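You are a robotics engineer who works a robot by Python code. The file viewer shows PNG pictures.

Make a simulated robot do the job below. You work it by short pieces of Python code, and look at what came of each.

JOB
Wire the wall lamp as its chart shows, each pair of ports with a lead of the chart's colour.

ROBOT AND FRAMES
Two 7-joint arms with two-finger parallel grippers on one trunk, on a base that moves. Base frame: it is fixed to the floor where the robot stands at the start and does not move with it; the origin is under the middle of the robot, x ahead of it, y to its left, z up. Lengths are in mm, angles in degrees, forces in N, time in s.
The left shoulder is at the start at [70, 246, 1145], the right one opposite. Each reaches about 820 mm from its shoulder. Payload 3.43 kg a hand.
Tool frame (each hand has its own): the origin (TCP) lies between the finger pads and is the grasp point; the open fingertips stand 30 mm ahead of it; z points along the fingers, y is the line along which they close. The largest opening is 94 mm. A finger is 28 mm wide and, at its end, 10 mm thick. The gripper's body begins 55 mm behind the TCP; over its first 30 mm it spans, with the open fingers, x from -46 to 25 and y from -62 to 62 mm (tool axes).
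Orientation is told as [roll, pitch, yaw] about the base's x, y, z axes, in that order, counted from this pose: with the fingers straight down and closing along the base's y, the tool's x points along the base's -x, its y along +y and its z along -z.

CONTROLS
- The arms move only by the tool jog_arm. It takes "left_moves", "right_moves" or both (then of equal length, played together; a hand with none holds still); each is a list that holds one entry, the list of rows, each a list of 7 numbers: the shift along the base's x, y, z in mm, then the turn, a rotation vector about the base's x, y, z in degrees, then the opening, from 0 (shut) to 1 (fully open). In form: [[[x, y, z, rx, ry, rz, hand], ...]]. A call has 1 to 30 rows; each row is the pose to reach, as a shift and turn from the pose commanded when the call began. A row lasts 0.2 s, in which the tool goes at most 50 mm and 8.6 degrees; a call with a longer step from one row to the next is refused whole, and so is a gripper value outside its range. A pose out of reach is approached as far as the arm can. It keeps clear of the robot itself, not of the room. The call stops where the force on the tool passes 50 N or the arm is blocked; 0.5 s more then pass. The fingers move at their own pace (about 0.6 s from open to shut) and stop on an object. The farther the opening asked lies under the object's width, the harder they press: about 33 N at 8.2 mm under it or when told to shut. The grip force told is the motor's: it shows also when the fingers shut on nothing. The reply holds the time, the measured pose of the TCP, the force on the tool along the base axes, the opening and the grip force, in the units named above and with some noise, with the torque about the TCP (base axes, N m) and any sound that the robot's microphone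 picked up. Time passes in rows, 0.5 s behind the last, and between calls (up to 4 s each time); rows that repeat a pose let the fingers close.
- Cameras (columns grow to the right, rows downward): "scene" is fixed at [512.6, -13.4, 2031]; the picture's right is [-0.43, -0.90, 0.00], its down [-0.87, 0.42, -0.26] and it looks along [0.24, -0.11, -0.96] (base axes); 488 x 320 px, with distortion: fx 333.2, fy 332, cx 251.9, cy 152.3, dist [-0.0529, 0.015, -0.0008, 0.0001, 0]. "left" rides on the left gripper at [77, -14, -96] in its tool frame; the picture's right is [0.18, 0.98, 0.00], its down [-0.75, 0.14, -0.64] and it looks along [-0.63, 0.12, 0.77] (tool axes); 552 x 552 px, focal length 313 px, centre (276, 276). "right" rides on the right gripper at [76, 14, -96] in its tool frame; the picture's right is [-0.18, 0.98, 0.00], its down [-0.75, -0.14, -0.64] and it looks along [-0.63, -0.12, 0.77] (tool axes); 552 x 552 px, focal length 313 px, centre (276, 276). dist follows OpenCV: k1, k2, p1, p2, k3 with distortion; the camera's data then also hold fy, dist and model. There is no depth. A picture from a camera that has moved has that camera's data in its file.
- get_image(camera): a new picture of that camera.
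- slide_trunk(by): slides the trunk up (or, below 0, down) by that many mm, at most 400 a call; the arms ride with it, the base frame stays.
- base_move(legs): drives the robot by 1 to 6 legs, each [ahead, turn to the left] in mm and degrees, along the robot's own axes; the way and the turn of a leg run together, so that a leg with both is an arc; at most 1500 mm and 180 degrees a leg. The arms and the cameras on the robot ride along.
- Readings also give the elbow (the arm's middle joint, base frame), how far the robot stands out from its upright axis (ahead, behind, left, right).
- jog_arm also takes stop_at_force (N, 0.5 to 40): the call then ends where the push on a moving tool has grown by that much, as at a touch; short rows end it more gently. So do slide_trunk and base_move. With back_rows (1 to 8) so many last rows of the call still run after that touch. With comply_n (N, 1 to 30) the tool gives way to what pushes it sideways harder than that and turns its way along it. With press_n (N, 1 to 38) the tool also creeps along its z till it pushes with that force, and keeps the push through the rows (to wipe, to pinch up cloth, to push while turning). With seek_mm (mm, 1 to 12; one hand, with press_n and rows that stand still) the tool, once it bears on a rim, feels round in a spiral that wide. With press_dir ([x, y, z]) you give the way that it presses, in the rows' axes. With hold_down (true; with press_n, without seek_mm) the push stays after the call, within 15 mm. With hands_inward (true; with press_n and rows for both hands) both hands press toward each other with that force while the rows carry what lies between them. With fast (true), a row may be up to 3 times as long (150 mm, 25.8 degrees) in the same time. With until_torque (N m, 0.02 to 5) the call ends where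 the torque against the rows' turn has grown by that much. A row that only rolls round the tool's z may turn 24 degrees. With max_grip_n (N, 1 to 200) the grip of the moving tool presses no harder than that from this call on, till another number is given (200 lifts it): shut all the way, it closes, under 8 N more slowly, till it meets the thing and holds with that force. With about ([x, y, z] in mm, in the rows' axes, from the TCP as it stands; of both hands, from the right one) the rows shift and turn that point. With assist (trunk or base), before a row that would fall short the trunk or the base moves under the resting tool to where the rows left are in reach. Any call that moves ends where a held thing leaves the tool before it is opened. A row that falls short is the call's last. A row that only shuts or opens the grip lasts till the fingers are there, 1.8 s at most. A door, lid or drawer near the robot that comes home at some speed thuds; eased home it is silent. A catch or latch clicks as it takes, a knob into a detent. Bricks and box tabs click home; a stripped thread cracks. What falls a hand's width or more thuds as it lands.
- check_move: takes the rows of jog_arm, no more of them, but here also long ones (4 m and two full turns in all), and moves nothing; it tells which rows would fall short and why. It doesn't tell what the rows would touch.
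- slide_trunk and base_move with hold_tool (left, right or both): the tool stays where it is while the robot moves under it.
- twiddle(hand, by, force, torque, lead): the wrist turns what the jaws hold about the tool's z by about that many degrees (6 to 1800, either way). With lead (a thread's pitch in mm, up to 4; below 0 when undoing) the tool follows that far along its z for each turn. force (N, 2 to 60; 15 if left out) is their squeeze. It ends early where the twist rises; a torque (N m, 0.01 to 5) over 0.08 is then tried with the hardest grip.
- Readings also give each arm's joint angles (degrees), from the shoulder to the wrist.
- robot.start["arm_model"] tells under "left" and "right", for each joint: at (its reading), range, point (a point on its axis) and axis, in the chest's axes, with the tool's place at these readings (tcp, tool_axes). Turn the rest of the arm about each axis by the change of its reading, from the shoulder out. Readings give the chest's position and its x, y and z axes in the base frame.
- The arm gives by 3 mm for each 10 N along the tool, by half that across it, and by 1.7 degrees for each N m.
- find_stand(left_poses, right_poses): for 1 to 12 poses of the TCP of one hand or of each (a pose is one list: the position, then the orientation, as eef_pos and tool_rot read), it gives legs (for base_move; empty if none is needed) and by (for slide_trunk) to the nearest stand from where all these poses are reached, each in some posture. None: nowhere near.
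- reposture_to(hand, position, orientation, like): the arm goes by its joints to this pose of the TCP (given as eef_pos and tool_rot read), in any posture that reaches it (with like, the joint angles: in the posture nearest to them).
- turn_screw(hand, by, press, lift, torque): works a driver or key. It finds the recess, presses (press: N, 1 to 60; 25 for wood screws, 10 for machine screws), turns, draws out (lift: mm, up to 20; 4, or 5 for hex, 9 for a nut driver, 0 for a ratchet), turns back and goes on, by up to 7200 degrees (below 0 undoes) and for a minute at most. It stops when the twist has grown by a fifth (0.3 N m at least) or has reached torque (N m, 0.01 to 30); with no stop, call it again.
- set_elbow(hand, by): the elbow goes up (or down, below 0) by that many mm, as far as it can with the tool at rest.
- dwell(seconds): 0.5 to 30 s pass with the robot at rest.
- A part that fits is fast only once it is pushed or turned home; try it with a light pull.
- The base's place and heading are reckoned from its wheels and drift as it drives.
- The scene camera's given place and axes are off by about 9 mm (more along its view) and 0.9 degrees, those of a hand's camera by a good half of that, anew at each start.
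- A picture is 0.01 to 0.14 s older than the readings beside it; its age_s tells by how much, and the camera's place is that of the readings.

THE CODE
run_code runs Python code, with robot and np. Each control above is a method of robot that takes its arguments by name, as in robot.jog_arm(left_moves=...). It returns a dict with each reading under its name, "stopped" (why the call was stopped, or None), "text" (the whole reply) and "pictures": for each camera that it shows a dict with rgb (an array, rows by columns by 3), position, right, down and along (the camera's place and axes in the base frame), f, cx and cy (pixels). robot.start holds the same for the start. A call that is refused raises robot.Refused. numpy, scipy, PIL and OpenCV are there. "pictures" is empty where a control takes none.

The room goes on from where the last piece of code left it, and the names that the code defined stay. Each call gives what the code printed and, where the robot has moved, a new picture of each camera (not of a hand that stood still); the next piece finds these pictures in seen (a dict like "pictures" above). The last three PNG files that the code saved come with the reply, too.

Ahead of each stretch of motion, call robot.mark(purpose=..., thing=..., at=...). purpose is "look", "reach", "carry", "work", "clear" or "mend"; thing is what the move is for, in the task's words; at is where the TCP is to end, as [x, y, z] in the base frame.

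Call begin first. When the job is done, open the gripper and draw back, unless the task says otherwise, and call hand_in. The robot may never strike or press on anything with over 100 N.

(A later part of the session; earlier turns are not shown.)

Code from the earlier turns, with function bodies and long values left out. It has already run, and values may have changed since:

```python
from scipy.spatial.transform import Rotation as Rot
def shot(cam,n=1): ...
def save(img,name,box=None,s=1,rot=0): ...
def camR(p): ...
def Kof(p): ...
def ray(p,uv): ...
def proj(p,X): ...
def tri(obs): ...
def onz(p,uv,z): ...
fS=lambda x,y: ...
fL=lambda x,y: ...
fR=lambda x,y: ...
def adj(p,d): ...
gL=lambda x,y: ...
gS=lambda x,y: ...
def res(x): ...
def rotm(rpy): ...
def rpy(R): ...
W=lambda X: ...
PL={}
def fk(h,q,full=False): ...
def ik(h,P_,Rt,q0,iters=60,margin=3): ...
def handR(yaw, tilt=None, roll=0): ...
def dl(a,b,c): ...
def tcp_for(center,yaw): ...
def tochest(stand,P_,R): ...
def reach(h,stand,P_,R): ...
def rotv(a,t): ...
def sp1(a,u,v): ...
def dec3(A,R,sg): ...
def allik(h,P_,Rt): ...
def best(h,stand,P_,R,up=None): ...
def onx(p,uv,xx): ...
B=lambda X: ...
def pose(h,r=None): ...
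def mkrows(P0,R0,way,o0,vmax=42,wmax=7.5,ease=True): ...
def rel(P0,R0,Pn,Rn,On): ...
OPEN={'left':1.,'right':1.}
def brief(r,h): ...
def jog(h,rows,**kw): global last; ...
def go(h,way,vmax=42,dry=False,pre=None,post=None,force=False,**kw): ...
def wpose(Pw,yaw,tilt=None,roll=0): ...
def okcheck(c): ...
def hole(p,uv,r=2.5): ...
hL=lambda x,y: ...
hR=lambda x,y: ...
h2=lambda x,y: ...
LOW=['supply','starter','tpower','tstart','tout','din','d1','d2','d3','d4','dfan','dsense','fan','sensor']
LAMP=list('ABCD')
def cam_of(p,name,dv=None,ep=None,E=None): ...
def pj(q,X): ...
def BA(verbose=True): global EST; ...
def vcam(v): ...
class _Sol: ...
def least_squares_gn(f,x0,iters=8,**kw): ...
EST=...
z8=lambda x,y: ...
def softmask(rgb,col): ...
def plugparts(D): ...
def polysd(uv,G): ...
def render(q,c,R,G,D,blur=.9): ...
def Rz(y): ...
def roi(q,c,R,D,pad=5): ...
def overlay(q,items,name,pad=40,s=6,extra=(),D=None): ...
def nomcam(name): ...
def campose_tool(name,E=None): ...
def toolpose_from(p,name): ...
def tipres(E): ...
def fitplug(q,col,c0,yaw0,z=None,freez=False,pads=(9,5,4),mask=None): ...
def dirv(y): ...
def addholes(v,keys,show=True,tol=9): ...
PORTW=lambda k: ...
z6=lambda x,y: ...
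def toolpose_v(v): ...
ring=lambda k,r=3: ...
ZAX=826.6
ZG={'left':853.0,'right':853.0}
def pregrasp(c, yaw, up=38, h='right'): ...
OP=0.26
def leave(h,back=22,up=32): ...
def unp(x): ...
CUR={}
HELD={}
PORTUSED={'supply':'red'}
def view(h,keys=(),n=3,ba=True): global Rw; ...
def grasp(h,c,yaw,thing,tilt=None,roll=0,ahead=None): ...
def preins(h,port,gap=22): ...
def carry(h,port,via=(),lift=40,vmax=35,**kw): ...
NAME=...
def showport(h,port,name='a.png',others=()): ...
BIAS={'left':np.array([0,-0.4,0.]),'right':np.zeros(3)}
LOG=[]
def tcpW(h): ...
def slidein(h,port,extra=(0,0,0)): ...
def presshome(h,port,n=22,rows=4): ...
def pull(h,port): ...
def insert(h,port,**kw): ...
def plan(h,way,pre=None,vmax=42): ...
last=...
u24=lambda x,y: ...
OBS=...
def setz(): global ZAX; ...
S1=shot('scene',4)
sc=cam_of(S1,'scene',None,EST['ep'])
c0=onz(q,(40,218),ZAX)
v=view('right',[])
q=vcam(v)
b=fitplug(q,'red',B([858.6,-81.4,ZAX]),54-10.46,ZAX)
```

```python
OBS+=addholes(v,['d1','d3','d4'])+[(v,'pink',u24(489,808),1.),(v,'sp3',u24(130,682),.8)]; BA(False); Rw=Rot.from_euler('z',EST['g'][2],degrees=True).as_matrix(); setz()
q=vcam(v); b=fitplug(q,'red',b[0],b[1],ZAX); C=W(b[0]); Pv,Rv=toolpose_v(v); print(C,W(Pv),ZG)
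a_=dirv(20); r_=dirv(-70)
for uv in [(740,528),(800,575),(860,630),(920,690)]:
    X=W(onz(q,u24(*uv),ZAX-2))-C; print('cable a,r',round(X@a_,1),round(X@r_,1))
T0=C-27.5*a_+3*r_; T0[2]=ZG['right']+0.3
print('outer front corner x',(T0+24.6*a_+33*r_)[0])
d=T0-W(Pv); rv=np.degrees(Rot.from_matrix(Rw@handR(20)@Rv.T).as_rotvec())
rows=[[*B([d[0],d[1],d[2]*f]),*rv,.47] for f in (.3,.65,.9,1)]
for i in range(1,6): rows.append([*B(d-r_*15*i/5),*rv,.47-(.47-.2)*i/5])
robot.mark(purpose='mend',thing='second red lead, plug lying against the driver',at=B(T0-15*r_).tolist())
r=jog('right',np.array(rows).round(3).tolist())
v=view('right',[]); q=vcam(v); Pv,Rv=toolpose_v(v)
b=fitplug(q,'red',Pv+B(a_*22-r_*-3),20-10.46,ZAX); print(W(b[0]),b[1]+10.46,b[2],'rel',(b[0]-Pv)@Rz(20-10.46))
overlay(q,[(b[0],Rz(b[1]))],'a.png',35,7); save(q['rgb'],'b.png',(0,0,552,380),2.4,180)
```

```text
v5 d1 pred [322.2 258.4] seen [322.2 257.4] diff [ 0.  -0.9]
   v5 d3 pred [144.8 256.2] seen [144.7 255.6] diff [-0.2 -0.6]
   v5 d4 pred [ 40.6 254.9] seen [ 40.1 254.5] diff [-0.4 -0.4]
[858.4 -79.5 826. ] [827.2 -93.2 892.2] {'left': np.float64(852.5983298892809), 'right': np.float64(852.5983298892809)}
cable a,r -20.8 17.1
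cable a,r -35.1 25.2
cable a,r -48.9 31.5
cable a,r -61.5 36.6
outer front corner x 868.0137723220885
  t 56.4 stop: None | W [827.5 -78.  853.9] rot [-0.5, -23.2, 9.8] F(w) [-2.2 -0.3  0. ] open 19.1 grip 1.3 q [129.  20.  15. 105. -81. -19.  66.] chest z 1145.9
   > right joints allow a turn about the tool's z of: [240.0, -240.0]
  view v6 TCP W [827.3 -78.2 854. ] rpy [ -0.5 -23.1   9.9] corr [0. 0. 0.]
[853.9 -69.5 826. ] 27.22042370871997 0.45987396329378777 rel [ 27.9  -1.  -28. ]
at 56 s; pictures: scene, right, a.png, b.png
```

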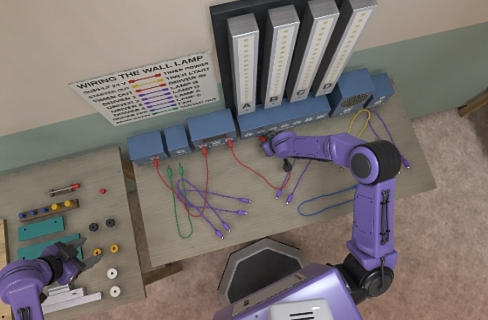

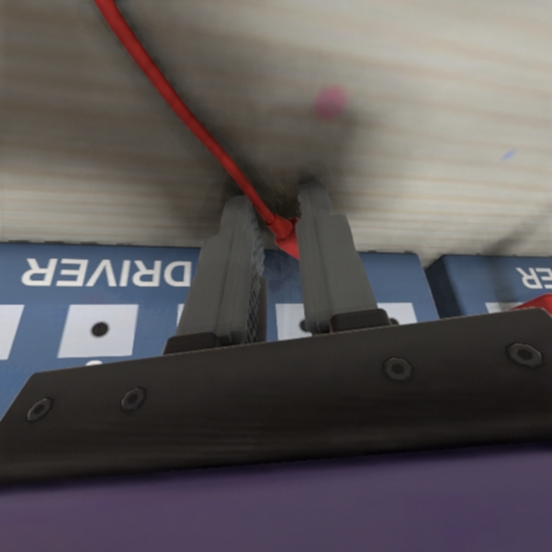

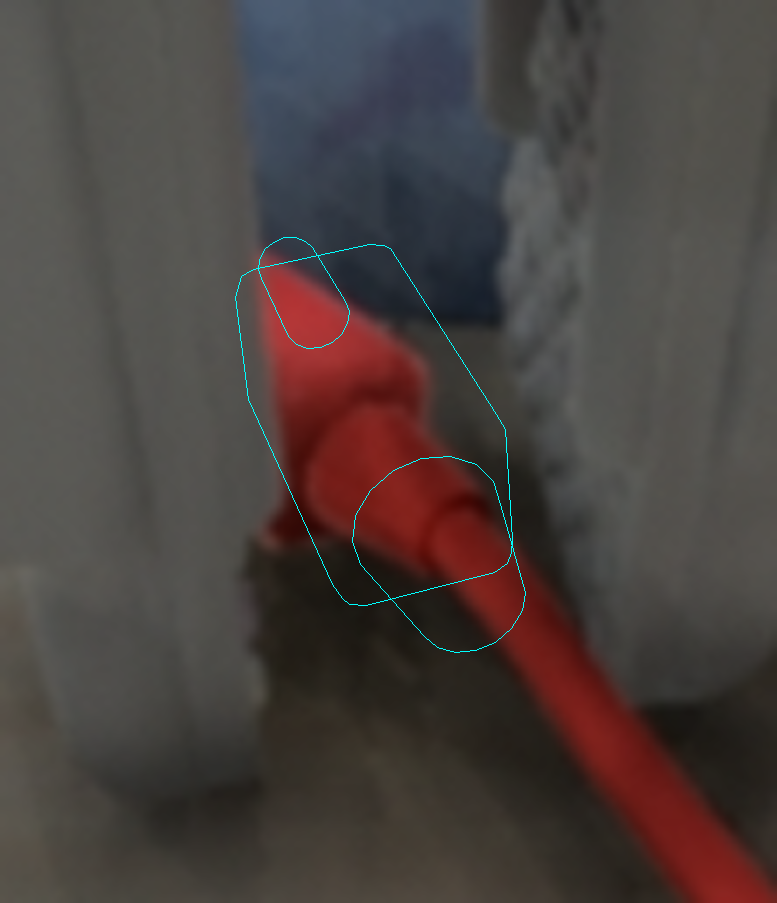

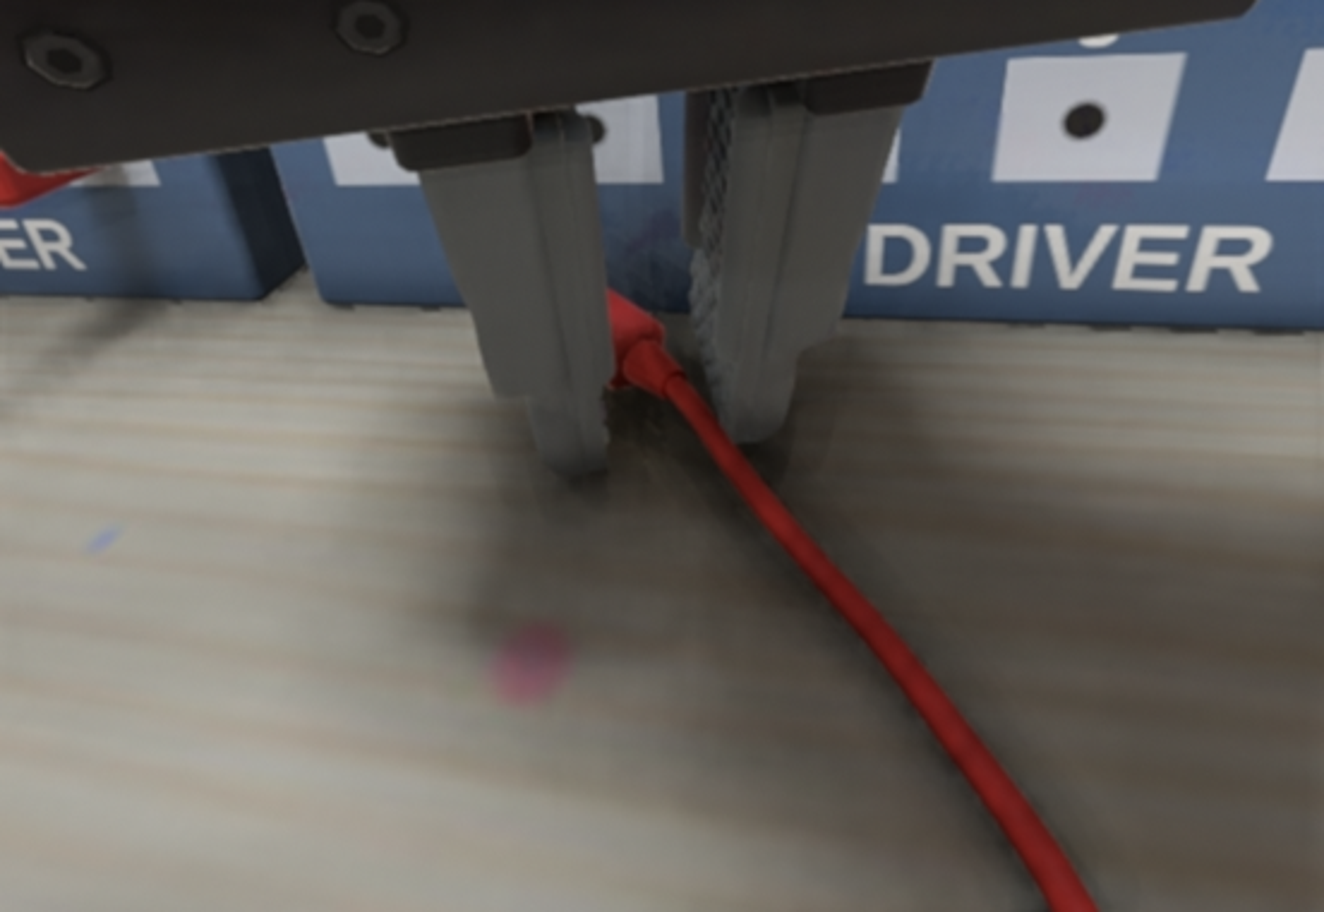

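```python
bk=-dirv(22)
rows=[[*B(bk*1),0,0,0,0.13],[*B(bk*4),0,0,0,0.03]]+[[*B(bk*s),0,0,t,0.03] for s,t in ((12,1),(26,4),(42,8),(52,10))]
robot.mark(purpose='mend',thing='second red lead, draw the plug away from the driver',at=(pose('right')[0]+B(bk*52)).tolist())
r=jog('right',np.array(rows).round(3).tolist())
q=vcam(view('right',[])); save(q['rgb'],'b.png',(100,50,452,380),3.2,180)
```

```text
t 58.0 stop: stopped in row 6 (right hand): the force on the tool passed its limit at 90 N (the readings are from after the stop); the commanded pose is now the measured one | W [801.2 -90.1 856. ] rot [-0.5, -23.9, 14.6] F(w) [-0.3 -0.2  1. ] open 3.3 grip 4.0 q [133.  21.  11. 112. -95. -14.  73.] chest z 1145.8
   > right joints allow a turn about the tool's z of: [100.0, -310.0]
   > stops so far: 1, the hardest at 90 N
   > stopped in row 6 (right hand): the force on the tool passed its limit at 90 N (the readings are from after the stop); the commanded pose is now the measured one
  view v7 TCP W [801.2 -90.1 855.3] rpy [ -0.4 -23.8  14.4] corr [0. 0. 0.]
at 58 s; hardest force stop 90 N; pictures: scene, right, b.png
```

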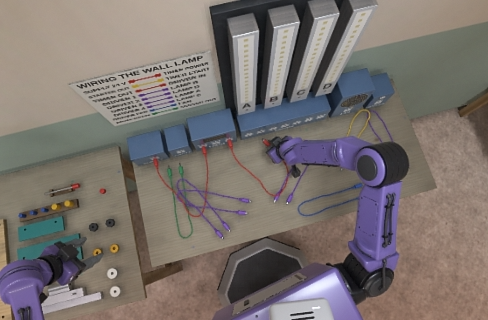

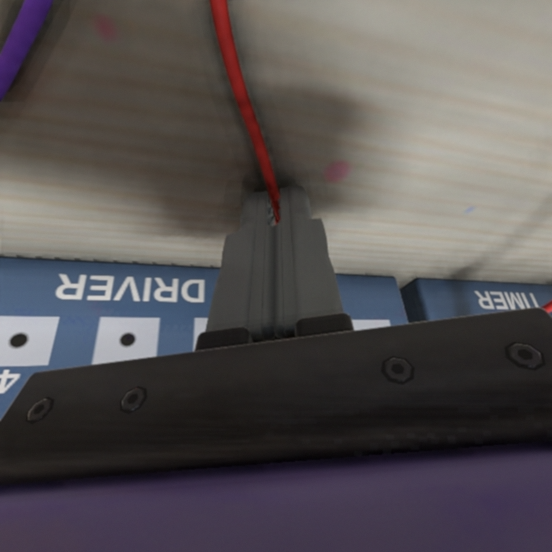

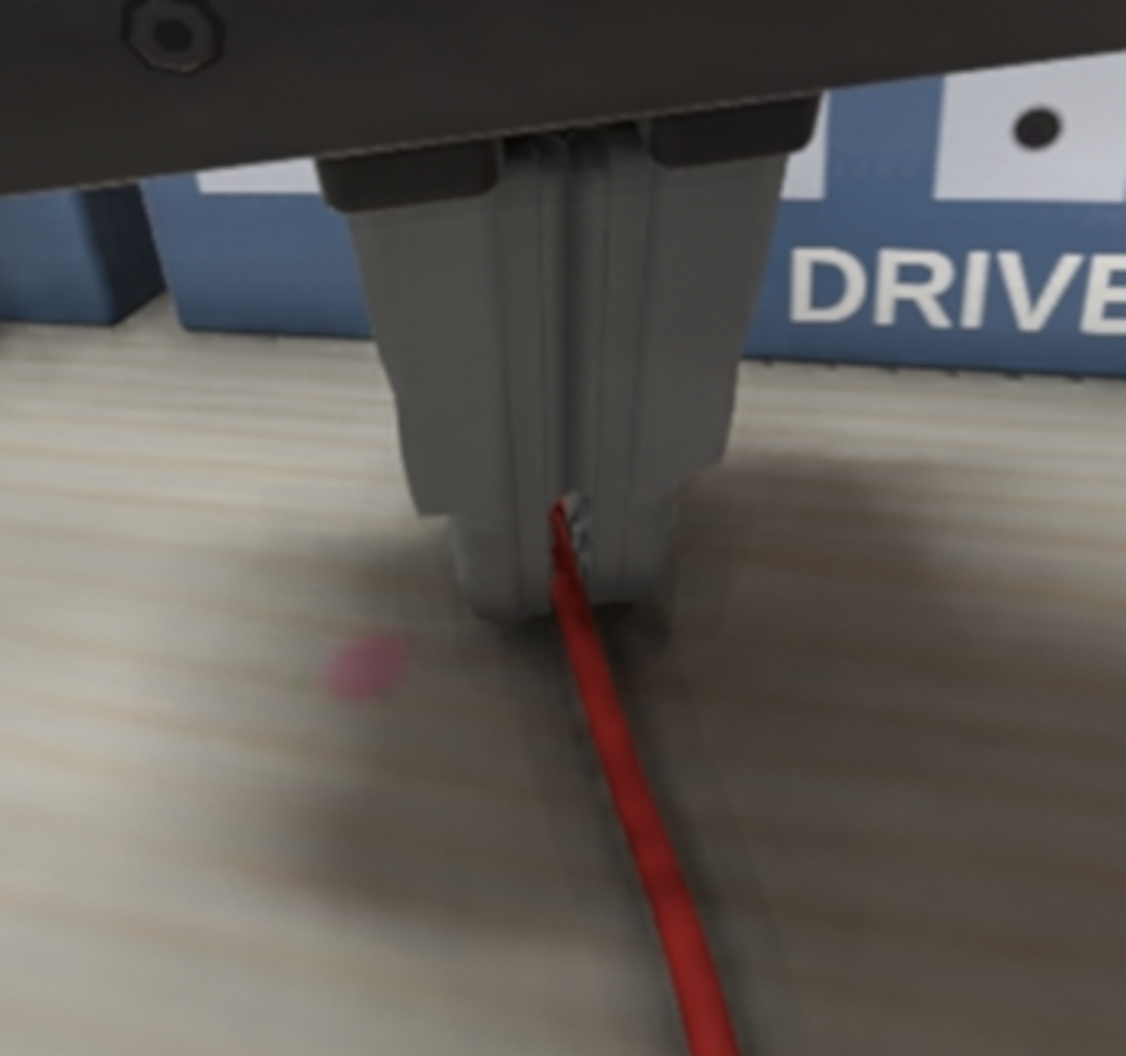

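```python
rows=[[0,0,0.5,0,0,0,0.2],[0,0,4,0,0,0,0.3],[0,0,14,0,0,0,0.3],[0,0,27,0,0,0,0.3],[0,0,35,0,0,0,0.3]]
robot.mark(purpose='mend',thing='second red lead, let go of the tail',at=(pose('right')[0]+[0,0,35]).tolist())
r=jog('right',rows)
v=view('right',[]); q=vcam(v); Pv,Rv=toolpose_v(v)
b=fitplug(q,'red',Pv+B(dirv(30)*33),35-10.46,ZAX,pads=(14,9,5,4)); print(W(b[0]),b[1]+10.46,b[2])
overlay(q,[(b[0],Rz(b[1]))],'a.png',35,7); save(q['rgb'],'b.png',(0,0,552,380),2.4,180)
def curstand():
    cp=np.array(last['chest position']); return (*W(cp)[:2],last['robot x, y, heading'][2]-EST['g'][2],cp[2])
def sweep(h,P_,R,branch=-1):
    q,mg,el=allik(h,*tochest(curstand(),W(P_),Rw.T@R)); k=np.where((np.sign(q[:,5])==branch))[0]
    for i in k[::2]: print('   ',q[i].round(),'m',round(mg[i]),'elbow',el[i].round())
sweep('right',*pose('right')); print(last['right_elbow'],last['right_joint angles'])
```

```text
t 59.8 stop: None | W [798.5 -88.5 890.8] rot [-0.4, -23.9, 14.5] F(w) [0.1 0.  0.4] open 28.4 grip 0.0 q [139.  23.  12. 115. -80. -17.  60.] chest z 1145.8
   > right joints allow a turn about the tool's z of: [250.0, -230.0]
   > stops so far: 1, the hardest at 90 N
  view v8 TCP W [798.7 -87.6 889.7] rpy [ -0.4 -23.9  14.3] corr [0. 0. 0.]
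[841.1 -69.9 826. ] 34.322895387590066 0.053124854681761646
    [140. -17.  -9. 115.  96. -24. -86.] m 6 elbow [ 273. -168.  193.]
    [141.  -9.  -5. 115.  89. -17. -87.] m 14 elbow [ 275. -201.  202.]
    [141.  -2.  -2. 115.  76. -10. -83.] m 21 elbow [ 275. -235.  206.]
    [141.   5.   2. 115.  32.  -4. -47.] m 28 elbow [ 275. -269.  206.]
    [141.  12.   5. 115. -59.  -6.  40.] m 29 elbow [ 273. -303.  200.]
    [140.  19.   9. 115. -76. -13.  57.] m 29 elbow [ 271. -336.  191.]
    [138.  26.  14. 115. -82. -21.  61.] m 29 elbow [ 267. -367.  177.]
    [136.  33.  18. 115. -85. -28.  63.] m 29 elbow [ 263. -395.  158.]
    [133.  40.  24. 115. -87. -35.  64.] m 29 elbow [ 258. -421.  137.]
    [128.  46.  30. 115. -89. -43.  64.] m 29 elbow [ 253. -444.  111.]
    [122.  52.  39. 115. -90. -50.  65.] m 29 elbow [ 246. -462.   83.]
    [114.  57.  49. 115. -91. -57.  64.] m 29 elbow [ 240. -476.   53.]
    [102.  61.  63. 115. -93. -64.  64.] m 29 elbow [ 233. -486.   21.]
    [ 88.  63.  79. 115. -94. -71.  64.] m 29 elbow [ 225. -492.  -12.]
    [ 72.  64.  97. 115. -95. -78.  63.] m 29 elbow [ 218. -492.  -45.]
    [ 57.  62. 114. 115. -96. -85.  62.] m 29 elbow [ 211. -488.  -78.]
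    [ 44.  58. 128. 115. -97. -92.  62.] m 19 elbow [ 204. -479. -111.]
    [ 35.  53. 139. 115. -99. -99.  60.] m 8 elbow [ 198. -466. -141.]
    [139. -20. -11. 115. 100. -28. -85.] m 3 elbow [ 272. -152.  187.]
    [ -58.  128. -141.  115.  -90.  -50.   65.] m 6 elbow [ 246. -462.   83.]
[514.4, -354.4, 1329.8] [138.7, 22.6, 11.7, 114.9, -79.7, -17.3, 59.5]
at 60 s; pictures: scene, right, a.png, b.png
```

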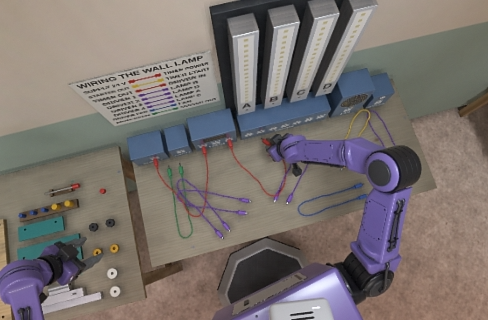

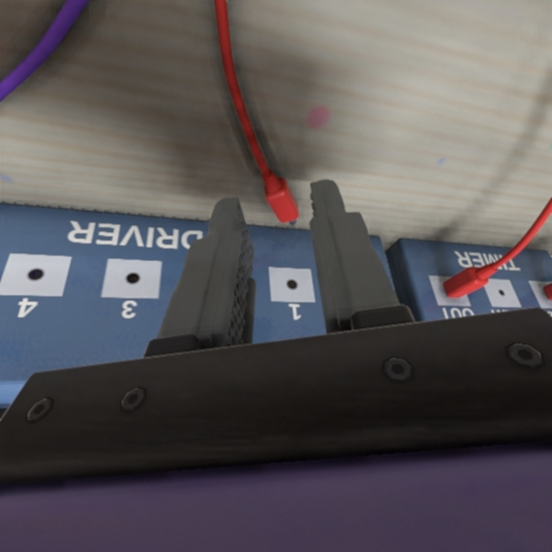

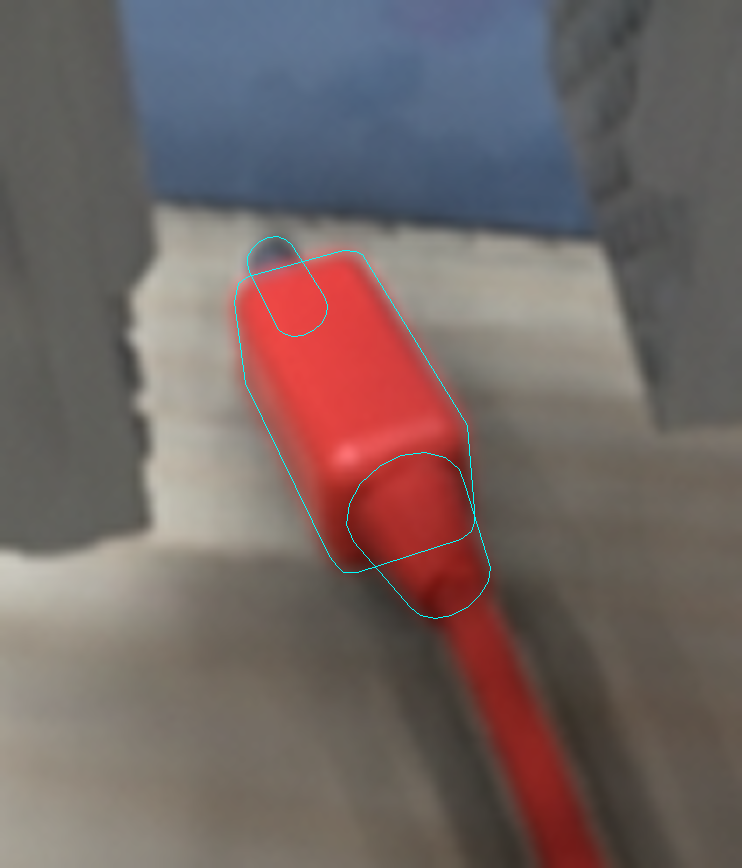

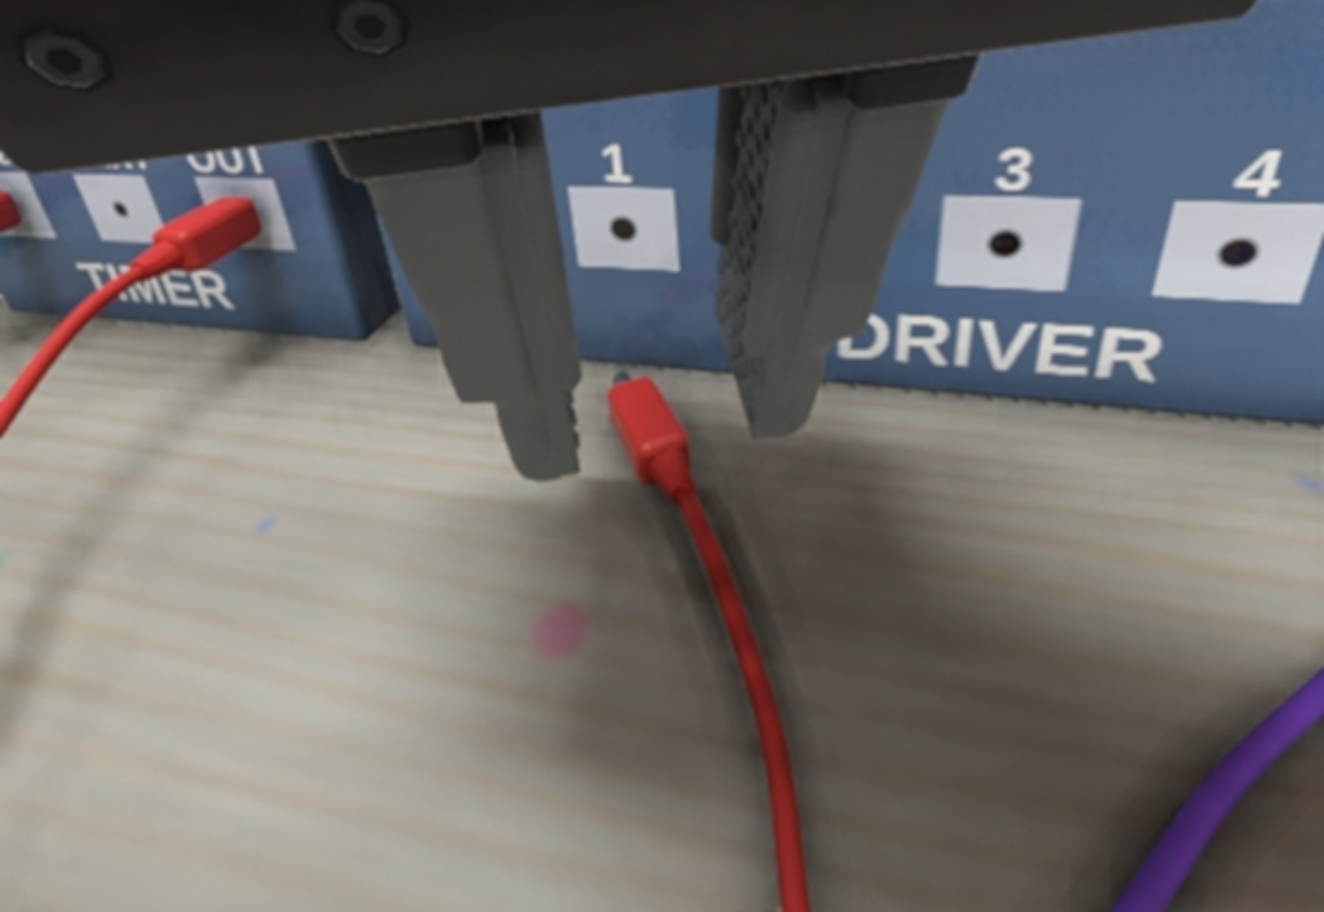

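```python
robot.mark(purpose='mend',thing='second red lead, bend the wrist for a steady grasp',at=pose('right')[0].tolist())
last=robot.set_elbow(hand='right',by=-120); brief(last,'right')
v=view('right',['d1','d3','d4','tstart']); setz(); q=vcam(v)
b=fitplug(q,'red',b[0],b[1],ZAX); print(W(b[0]),b[1]+10.46,b[2]); OPEN['right']=0.24
if b[2]<.12 and grasp('right',b[0],b[1],'second red lead'):
    carry('right','din',via=[([812,-45,897],14)],lift=32,vmax=25)
    view('right',['tstart','d1','d2']); showport('right','din')
```

```text
t 61.4 stop: None | W [799.8 -88.8 891.3] rot [-0.6, -23.7, 14.6] F(w) [-0.7  0.7  0.3] open 28.4 grip 0.0 q [116.  55.  46. 114. -91. -55.  64.] chest z 1146.2
   > stops so far: 1, the hardest at 90 N
   v9 d1 pred [292.7 283.6] seen [292.4 283.7] diff [-0.3  0.1]
   v9 d3 pred [132.8 276.9] seen [132.3 276.9] diff [-0.5  0. ]
   v9 d4 pred [ 35.4 272.8] seen [ 34.5 272.9] diff [-0.9  0.1]
   v9 tstart pred [503.7 292.5] seen [502.7 292.5] diff [-1.  -0.1]
  view v9 TCP W [799.7 -88.1 890. ] rpy [ -0.4 -23.7  14.5] corr [-0.   0.1 -0. ]
[841.2 -70.2 826. ] 34.665461515496304 0.06115193999794141
  descend [ 30.    3.8 -37.4] [0.2 0.8 9.9]
  t 63.4 stop: None | W [829.3 -78.7 853.4] rot [-0.2, -23.1, 24.2] F(w) [-1.5  1.7  2.6] open 11.7 grip 32.9 q [108.  50.  48. 104. -86. -46.  44.] chest z 1146.2
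   > right joints allow a turn about the tool's z of: [260.0, -210.0]
   > stops so far: 1, the hardest at 90 N
  held {'up': np.float64(26.73446207532311), 'ahead': 28.8, 'thing': 'second red lead'} z read 853.0
  rows 7 check: every row is in reach
  t 65.4 stop: None | W [821.7 -13.9 892.5] rot [0.5, -23.0, -10.5] F(w) [ 0.6 -1.1 -0.3] open 11.7 grip 33.1 q [114.  32.  48. 103. -84. -62. 101.] chest z 1146.6
   > right joints allow a turn about the tool's z of: [70.0, -270.0]
   > stops so far: 1, the hardest at 90 N
   v10 tstart pred [530.9 222. ] seen [530.9 220.5] diff [-0.  -1.5]
   v10 d1 pred [210.3 275.6] seen [214.9 259.9] diff [  4.5 -15.7]
   v10 d2 pred [134.9 288.1] seen [135.5 286.5] diff [ 0.6 -1.7]
  view v10 TCP W [821.  -12.8 892.1] rpy [  0.6 -22.9 -10.6] corr [ 0.  -0.2  0.7]
  port - plug shoulder (W): [21.8 -0.2 -0.1]
at 65 s; pictures: scene, right, a.png
```

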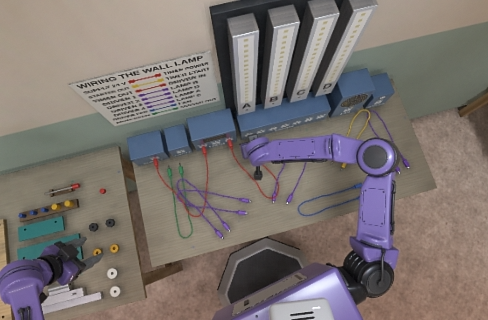

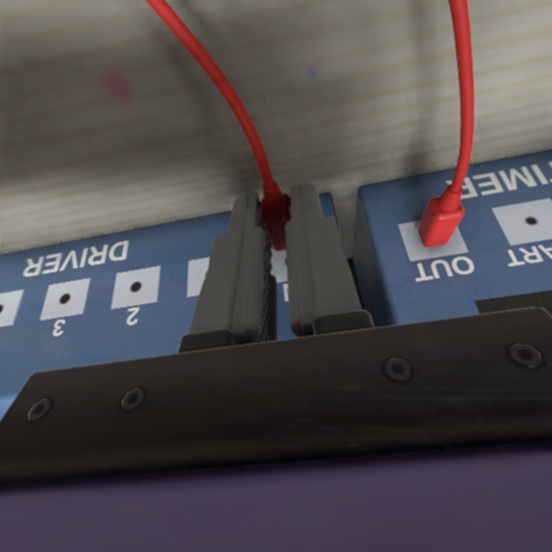

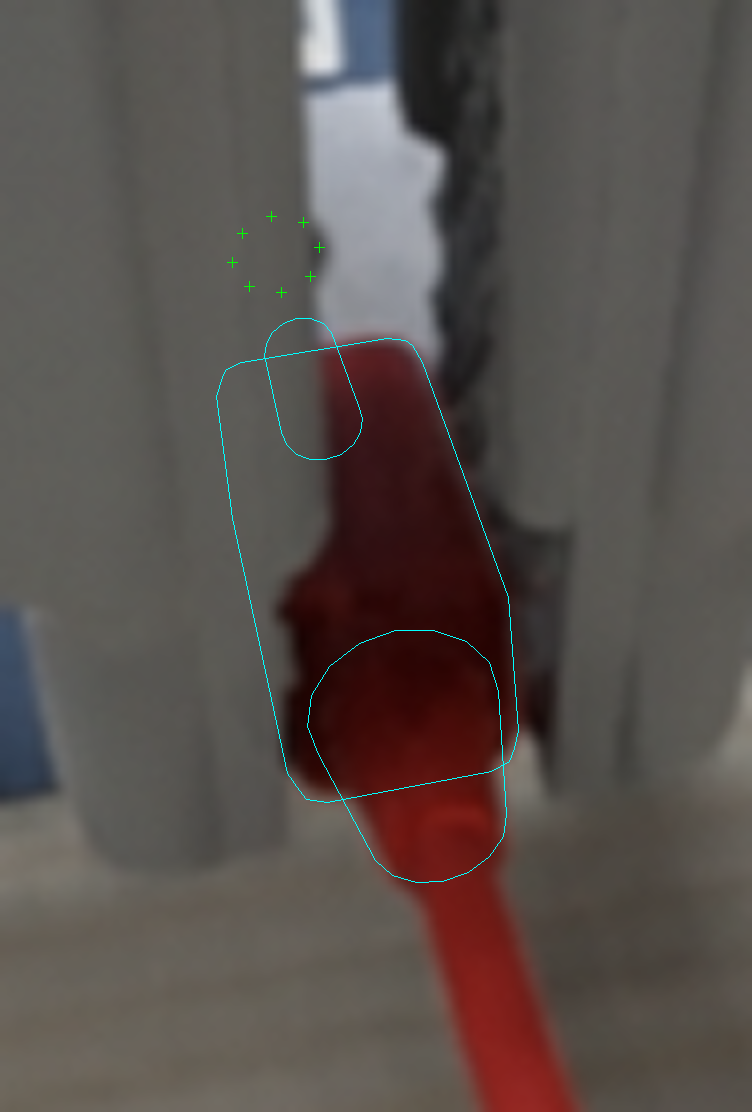

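```python
def setz():
    global ZAX
    ZAX=EST['g'][1]-39.3; ZG['left']=ZG['right']=EST['g'][1]-12.0
def brief(r,h):
    s=r['stopped']; print('  t',r['clock'],'STOP '+s[:95] if s else '','| W',W(r[h+'_eef_pos']),'F',W(r[h+'_contact_force']),'open',r[h+'_opening'],'grip',r[h+'_finger_force'],'q',np.round(r[h+'_joint angles']))
    known=('clock','left_','right_','trunk travel','robot x','stands out','chest ','right joints allow','left joints allow','stopped in','stops so far: 1,')
    for ln in r['text'].split('\n'):
        if ln.strip() and not ln.startswith(known): print('   >',ln)
insert('right','din'); print(LOG)
S1=shot('scene',4); save(S1['rgb'],'a.png',(130,120,310,260),7)
save(shot('left',3)['rgb'],'b.png',(60,100,360,330),4,180)
```

```text
t 67.7  | W [836.7 -12.  890.5] F [-5.5  1.6  1.1] open 11.7 grip 32.9 q [112.  32.  49.  99. -82. -62.  97.]
  from home [-6.3  0.7 -0.3]
  t 69.0  | W [844.  -11.7 891.8] F [-9.8  0.9  1.6] open 11.7 grip 32.9 q [112.  31.  49.  97. -81. -62.  95.]
   > heard: snap
  from home [ 0.9  0.9 -0.6]
  t 71.0 STOP stopped in row 6 (right hand): the force on the tool changed by as much as was asked; the comma | W [843.5 -13.4 890.4] F [2.5 1.9 0.4] open 11.7 grip 32.8 q [112.  31.  48.  98. -83. -61.  97.]
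  after pull: moved [-0.2 -0.1 -0.8] F [2.5 1.9 0.4]
HOLDS
[('left', 'tpower', array([-0.7, -0.3, -0.3]), array([ 1.4, -0.2, -2.1])), ('right', 'tout', array([-0.4,  0.7, -0.1]), array([-0.4,  3. , -2. ])), ('right', 'din', array([ 0.8,  0.8, -1. ]), array([2.5, 1.9, 0.4]))]
at 71 s; pictures: scene, right, a.png, b.png
```

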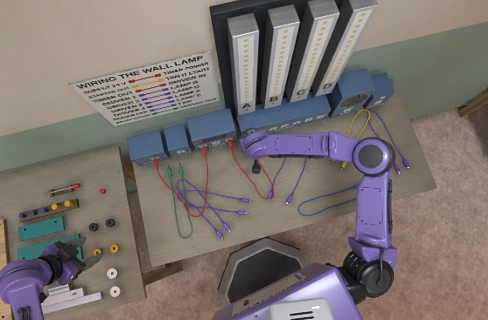

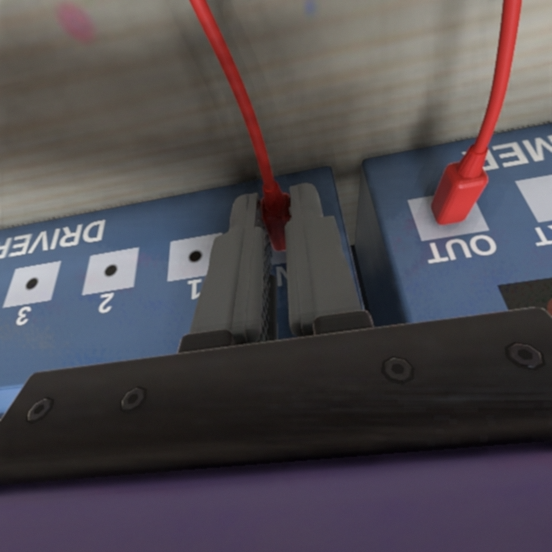

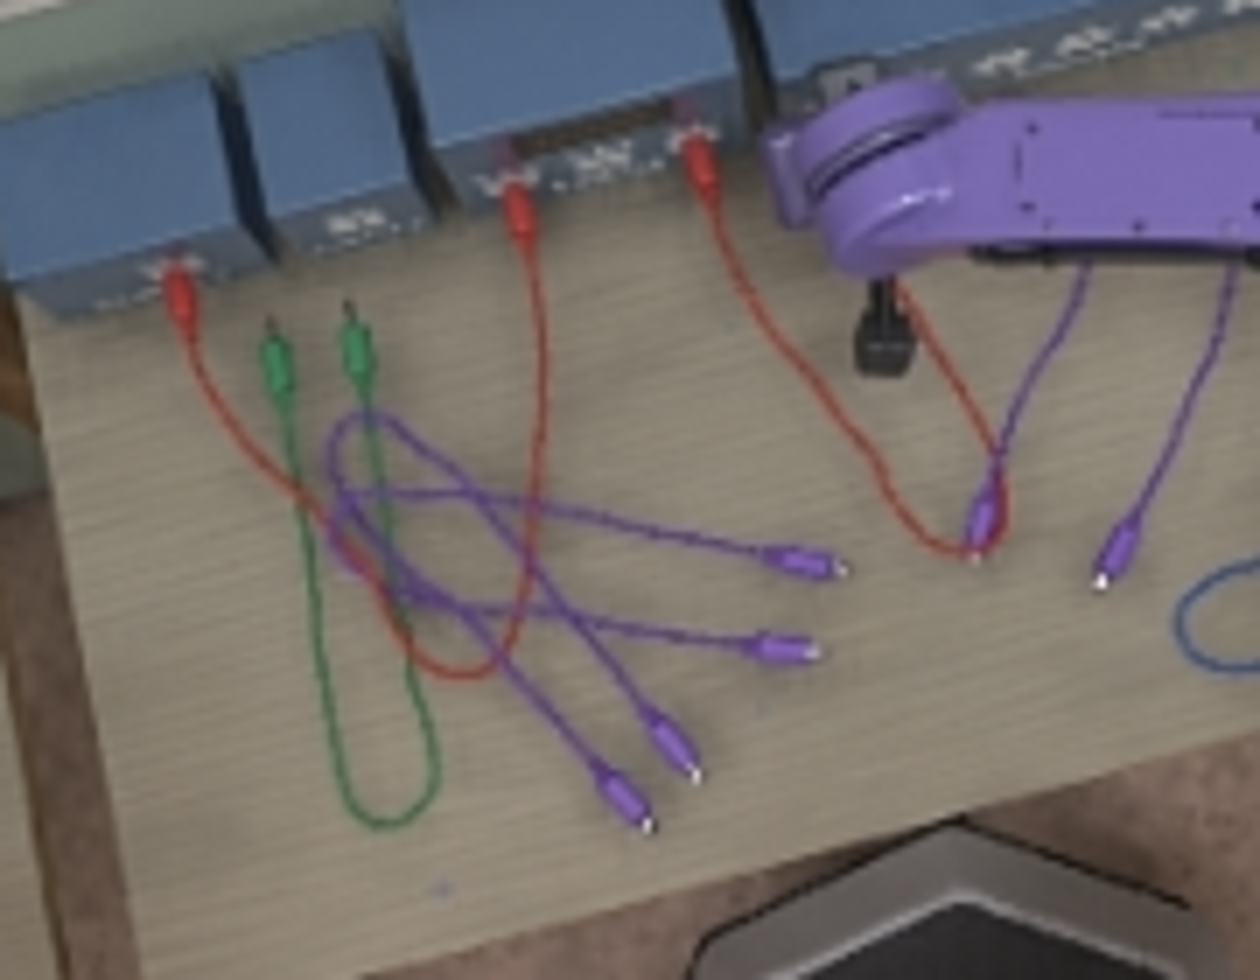

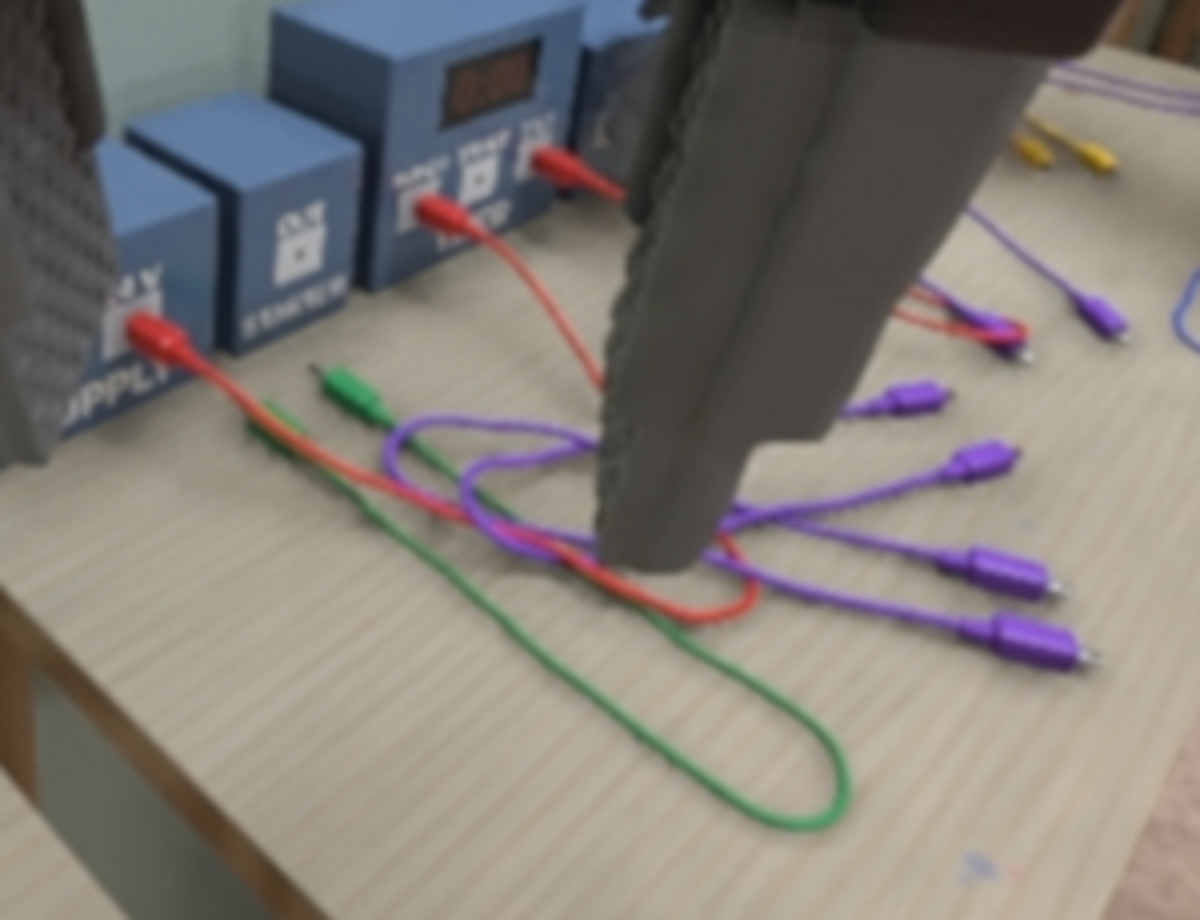

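```python
def sceneplugs(S,box,s,items):
    sc=cam_of(S,'scene',None,EST['ep']); out={}
    for k,(tip,rear) in items.items():
        f=lambda u:(box[0]+(u[0]+.5)/s-.5,box[1]+(u[1]+.5)/s-.5)
        a=W(onz(sc,f(tip),ZAX)); b=W(onz(sc,f(rear),ZAX)); y=np.degrees(np.arctan2(*(a-b)[1::-1])); out[k]=((a+b)/2,y); print(k,out[k][0],round(y),np.linalg.norm(a-b).round())
    return out
PL.update(sceneplugs(S1,(130,120),7,dict(p2b=((848,570),(765,553)),p2a=((822,652),(738,647)),p1b=((700,780),(650,708)),p1a=((652,830),(600,766)),g2=((349,298),(366,395)),g1=((271,316),(284,410)),p3a=((975,562),(997,478)),p3b=((1097,588),(1137,515)))))
for k in ('ya','yb','ba','bb','p4a'): PL[k]=(W(EST['X'][k]),PL[k][1])
def branches(h,stand,Pw,Rw_,ez=(20,110)):
    q,mg,el=allik(h,*tochest(stand,Pw,Rw_)); out=[]
    for s in (-1,1):
        k=np.where((np.sign(q[:,5])==s)&(q[:,0]>0)&(np.abs(el[:,1])>150)&(el[:,2]>-80)&(el[:,2]<130))[0] if len(q) else []
        if len(k): i=k[np.argmin(np.abs(el[k,2]-50)-2*np.minimum(mg[k],25))]; out.append('%s m%d'%(q[i].round().astype(int),mg[i]))
        else: out.append('-')
    return out
sd=curstand(); print(sd)
for k,(c,y) in PL.items():
    if k[0]!='r': print(k,round(y),*branches('right',sd,np.r_[c[:2],853]-15*dirv(y),handR(y)),sep='   ')
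for k in LOW[1:]+LAMP:
    if k not in PORTUSED: print(k,*branches('right',sd,PORTW(k)+[-29,0,27],handR(0)),sep='   ')
```

```text
p2b [649.   59.2 826. ] -116 43.0
p2a [609.1  83.5 826. ] -108 43.0
p1b [577.  146.2 826. ] -159 44.0
p1a [557.4 176.3 826. ] -154 41.0
g2 [818.2 258.1 826. ] -2 53.0
g1 [820.1 300.5 826. ] -4 51.0
p3a [646.1 -35.4 826. ] 150 45.0
p3b [613.1 -96.  826. ] 135 43.0
(np.float64(242.93241608405177), np.float64(45.738837059605615), np.float64(10.32364599485121), np.float64(1146.9))
g1   -4   -   -
g2   -2   [ 82 -13  77  49 -87 -86 107] m9   [  82  -13   77   49   43   86 -123] m9
p1a   -154   [ 103   -7   57   85  -25  -82 -100] m16   [103  -7  57  85 108  82  33] m16
p1b   -159   [104   0  56  89 -27 -80 -99] m22   [104   0  56  89 108  80  35] m22
p2a   -108   [ 103    3   58   95  -40  -95 -131] m25   [103   3  58  95  83  95  -8] m25
p2b   -116   [ 103    8   57   92  -38  -96 -131] m31   [103   8  57  92  83  96 -10] m31
p3a   150   [108  48  49 112 -43 -69 -75] m31   [108  48  49 112  99  69  67] m31
p3b   135   [122  64  32 125 -51 -63 -67] m18   [122  64  32 125  95  63  79] m18
ya   133   [135  72  15  93 -31 -83 -99] m34   [135  72  15  93 102  83  33] m34
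yb   136   [ 153   76   -3   97  -34  -85 -103] m16   [153  76  -3  97  97  85  28] m16
ba   -90   -   [ 39 105 111 139  31  97 -64] m5
bb   -91   -   -
p4a   -173   [104  13 -59  88  66 -72 125] m36   [ 29 100 122  88  66 103 -39] m24
p4b   -171   [104  19 -59  81  62 -72 124] m42   [ 35  98 117  81  62 105 -48] m29
starter   [ 95 -14  61  47 -66 -75  95] m9   [  95  -14   61   47   71   75 -127] m9
tstart   [104  13  58  81 -77 -70 102] m35   [ 104   13   58   81   65   70 -116] m35
d1   [106  44  57 102 -88 -69  94] m41   [ 106   44   57  102   54   69 -124] m41
d2   [111  50  51 105 -88 -65  89] m38   [ 111   50   51  105   56   65 -126] m38
d3   [114  57  48 107 -89 -64  83] m37   [ 114   57   48  107   57   64 -132] m37
d4   [117  64  44 107 -89 -62  75] m36   [ 117   64   44  107   58   62 -138] m33
dfan   [122  69  39 106 -88 -60  67] m37   [ 122   69   39  106   60   60 -145] m26
dsense   [134  71  25 104 -84 -55  58] m35   [ 134   71   25  104   67   55 -152] m20
fan   [153  76   3  94 -73 -51  34] m16   [104  -8 -63  94 -97  69  79] m15
sensor   [102  15 -63  73 113 -71 -62] m38   [ 102   15  -63   73 -107   71   78] m38
A   [104  38  82  90 -70 -95  92] m54   [ 104   38   82   90   52   95 -146] m26
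B   [106  52  80  96 -71 -93  83] m47   [ 106   52   80   96   53   93 -153] m19
C   [112  64  73  98 -70 -90  71] m45   [ 112   64   73   98   57   90 -162] m10
D   [123  73  61  95 -67 -86  57] m47   [ 131   71   51   95   67   82 -171] m0
at 71 s; pictures: none, as the robot has not moved
```

```python
BIAS['right']=np.array([0,0.6,-0.5]); setz()
TH=lambda:EST['g'][2]
def hover(h,cw,yw,via=(),thing='',release=True,up=38,o=None,vmax=42,dry=False):
    o=OP if o is None else o
    Pp,Rp=pregrasp(B(cw),yw+TH(),up,h)
    if not dry: robot.mark(purpose='reach',thing=thing,at=Pp.tolist())
    way=([leave(h,20,30)] if release else [])+[(*wpose(p_,y_),o) for p_,y_ in via]+[(Pp,Rp,o)]
    return go(h,way,pre=[0.23] if release else None,vmax=vmax,dry=dry)
def look(h,col,cw,yw,keys=(),pads=(14,9,5,4)):
    v=view(h,keys); setz(); q=vcam(v); b=fitplug(q,col,B(cw),yw+TH(),ZAX,pads=pads); print('  plug W',W(b[0]),'yaw',round(b[1]-TH(),1),'rms',round(b[2],3))
    overlay(q,[(b[0],Rz(b[1]))],'a.png',35,5); save(q['rgb'],'b.png',(0,0,552,380),2,180); return b
r=hover('right',[817,259,826],-2,via=[([790,120,935],0)],thing='green lead')
if r and not r['stopped']: b=look('right','green',[817,259,826],-2)
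```

```text
rows 11 check: every row is in reach
  t 74.2  | W [801.7 259.6 892.8] F [ 0.6  0.1 -0.6] open 24.8 grip 0.0 q [ 99. -17.  58.  51. -63. -77. 104.]
  view v11 TCP W [800.5 260.7 892.5] rpy [ -0.3 -22.6 -13. ] corr [0. 0. 0.]
  plug W [816.3 258.9 825.9] yaw -2.8 rms 0.059
at 74 s; pictures: scene, right, a.png, b.png
```

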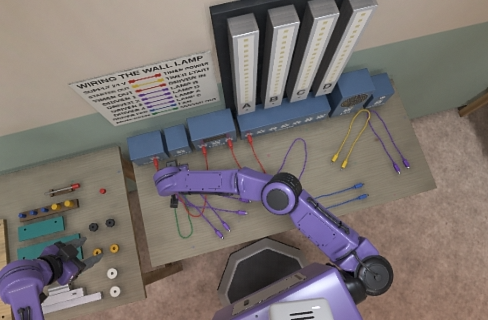

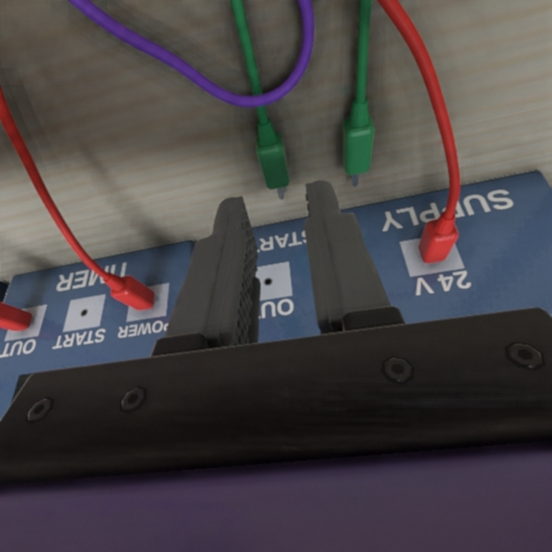

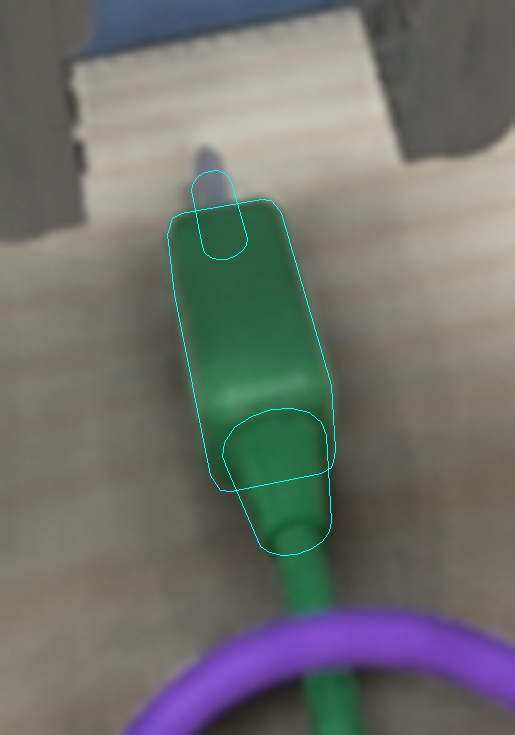

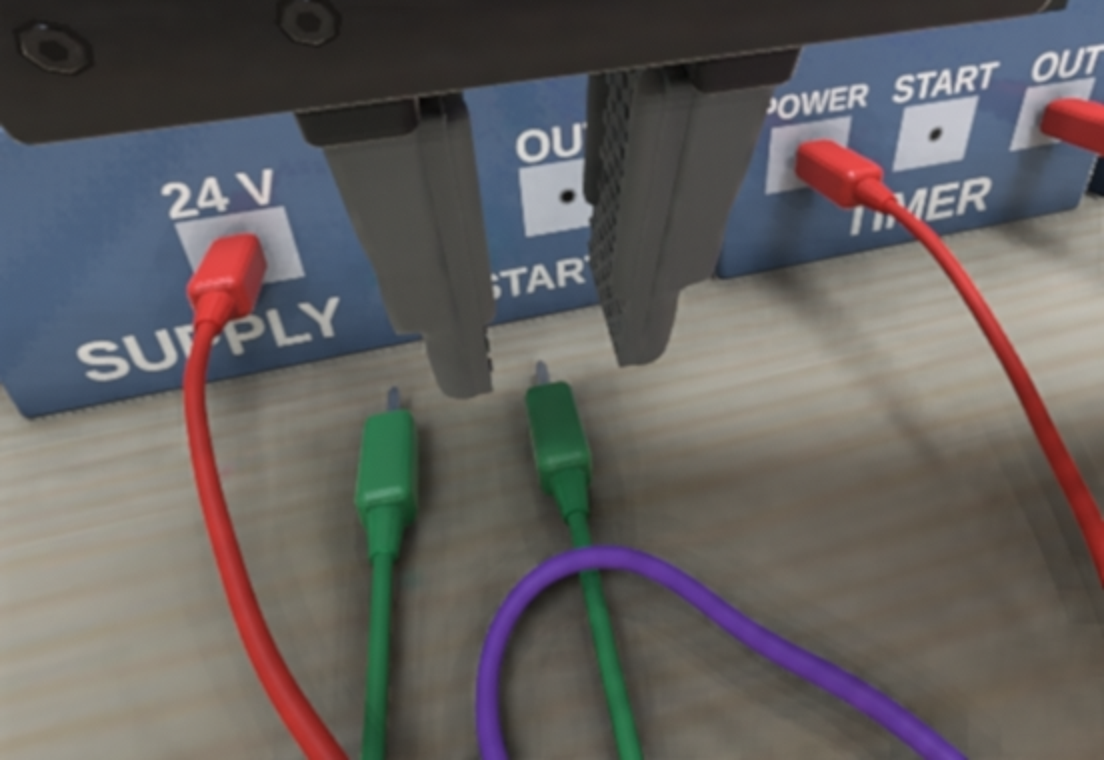

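```python
PIN={'red':10.,'green':15.,'yellow':15.,'purple':13.,'blue':11.}
def pinlen(h): return [v for k,v in PIN.items() if k in HELD[h]['thing']][0]
def preins(h,port): return wpose(PORTW(port)+[-11-pinlen(h)-HELD[h]['ahead'],0,HELD[h]['up']],0)
def slidein(h,port,extra=(0,0,0)):
    Pv,Rv=toolpose_v(CUR[h]); home=PORTW(port)+[-HELD[h]['ahead'],0,HELD[h]['up']]+BIAS[h]+extra; d=home-W(Pv); HELD[h]['home']=home; pl=pinlen(h)
    rv=np.degrees(Rot.from_matrix(Rw@handR(0,HELD[h].get('tilt'))@Rv.T).as_rotvec()); g=d[0]; x1=max(g-pl-4,1)
    xs=list(np.linspace(0,x1,3)[1:])+list(np.linspace(x1,g-2.5,int(round((g-2.5-x1)/1.7))+1)[1:])
    rows=[[*B([x_,*(d[1:]*min(1,(i+1)/2))]),*(rv*min(1,(i+1)/2)),0] for i,x_ in enumerate(xs)]
    robot.mark(purpose='work',thing=HELD[h]['thing']+' into '+NAME[port],at=B(home).tolist())
    r=jog(h,np.array(rows).round(3).tolist(),stop_at_force=9); e=tcpW(h)-home; print('  from home',e); return e[0]>-pl+2
OBS+=addholes(CUR['right'],['starter','tstart']); BA(False); setz(); b=fitplug(vcam(CUR['right']),'green',b[0],b[1],ZAX); print(W(b[0]),W(toolpose_v(CUR['right'])[0]))
if grasp('right',b[0],b[1],'green lead'):
    P0,R0=pose('right'); via=wpose([680,-200,975],-15)
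    robot.mark(purpose='carry',thing='green lead to DRIVER SENSOR',at=via[0].tolist())
    go('right',[(P0+[2,-2,45],R0,0),(*wpose([795,170,975],-8),0),(*wpose([750,0,990],-15),0),(*via,0)],vmax=30)
    S1=shot('scene',4); save(S1['rgb'],'a.png',(130,120,310,260),6); save(shot('left',3)['rgb'],'b.png',(60,100,360,330),4,180)
```

```text
v11 starter pred [266.9 281.9] seen [267.6 281.3] diff [ 0.8 -0.7]
   v11 tstart pred [ 83.7 312.8] seen [ 83.7 312.3] diff [ 0.  -0.5]
[816.8 258.6 825.9] [800.7 260.4 892.7]
  descend [  0.6  -1.2 -39.5] [ 0.2 -0.4 -0.2]
  t 76.1  | W [800.1 259.7 852.9] F [0.7 1.7 4.8] open 12.0 grip 33.3 q [ 94. -19.  54.  48. -65. -72. 104.]
  held {'up': np.float64(26.980387162067245), 'ahead': 28.8, 'thing': 'green lead'} z read 852.3
  rows 20 check: every row is in reach
  t 80.7  | W [ 682.6 -202.2  974.6] F [ 0.   0.  -0.1] open 11.9 grip 33.2 q [ 154.   93.   26.  144.  -80. -106.  111.]
at 81 s; pictures: scene, right, a.png, b.png
```

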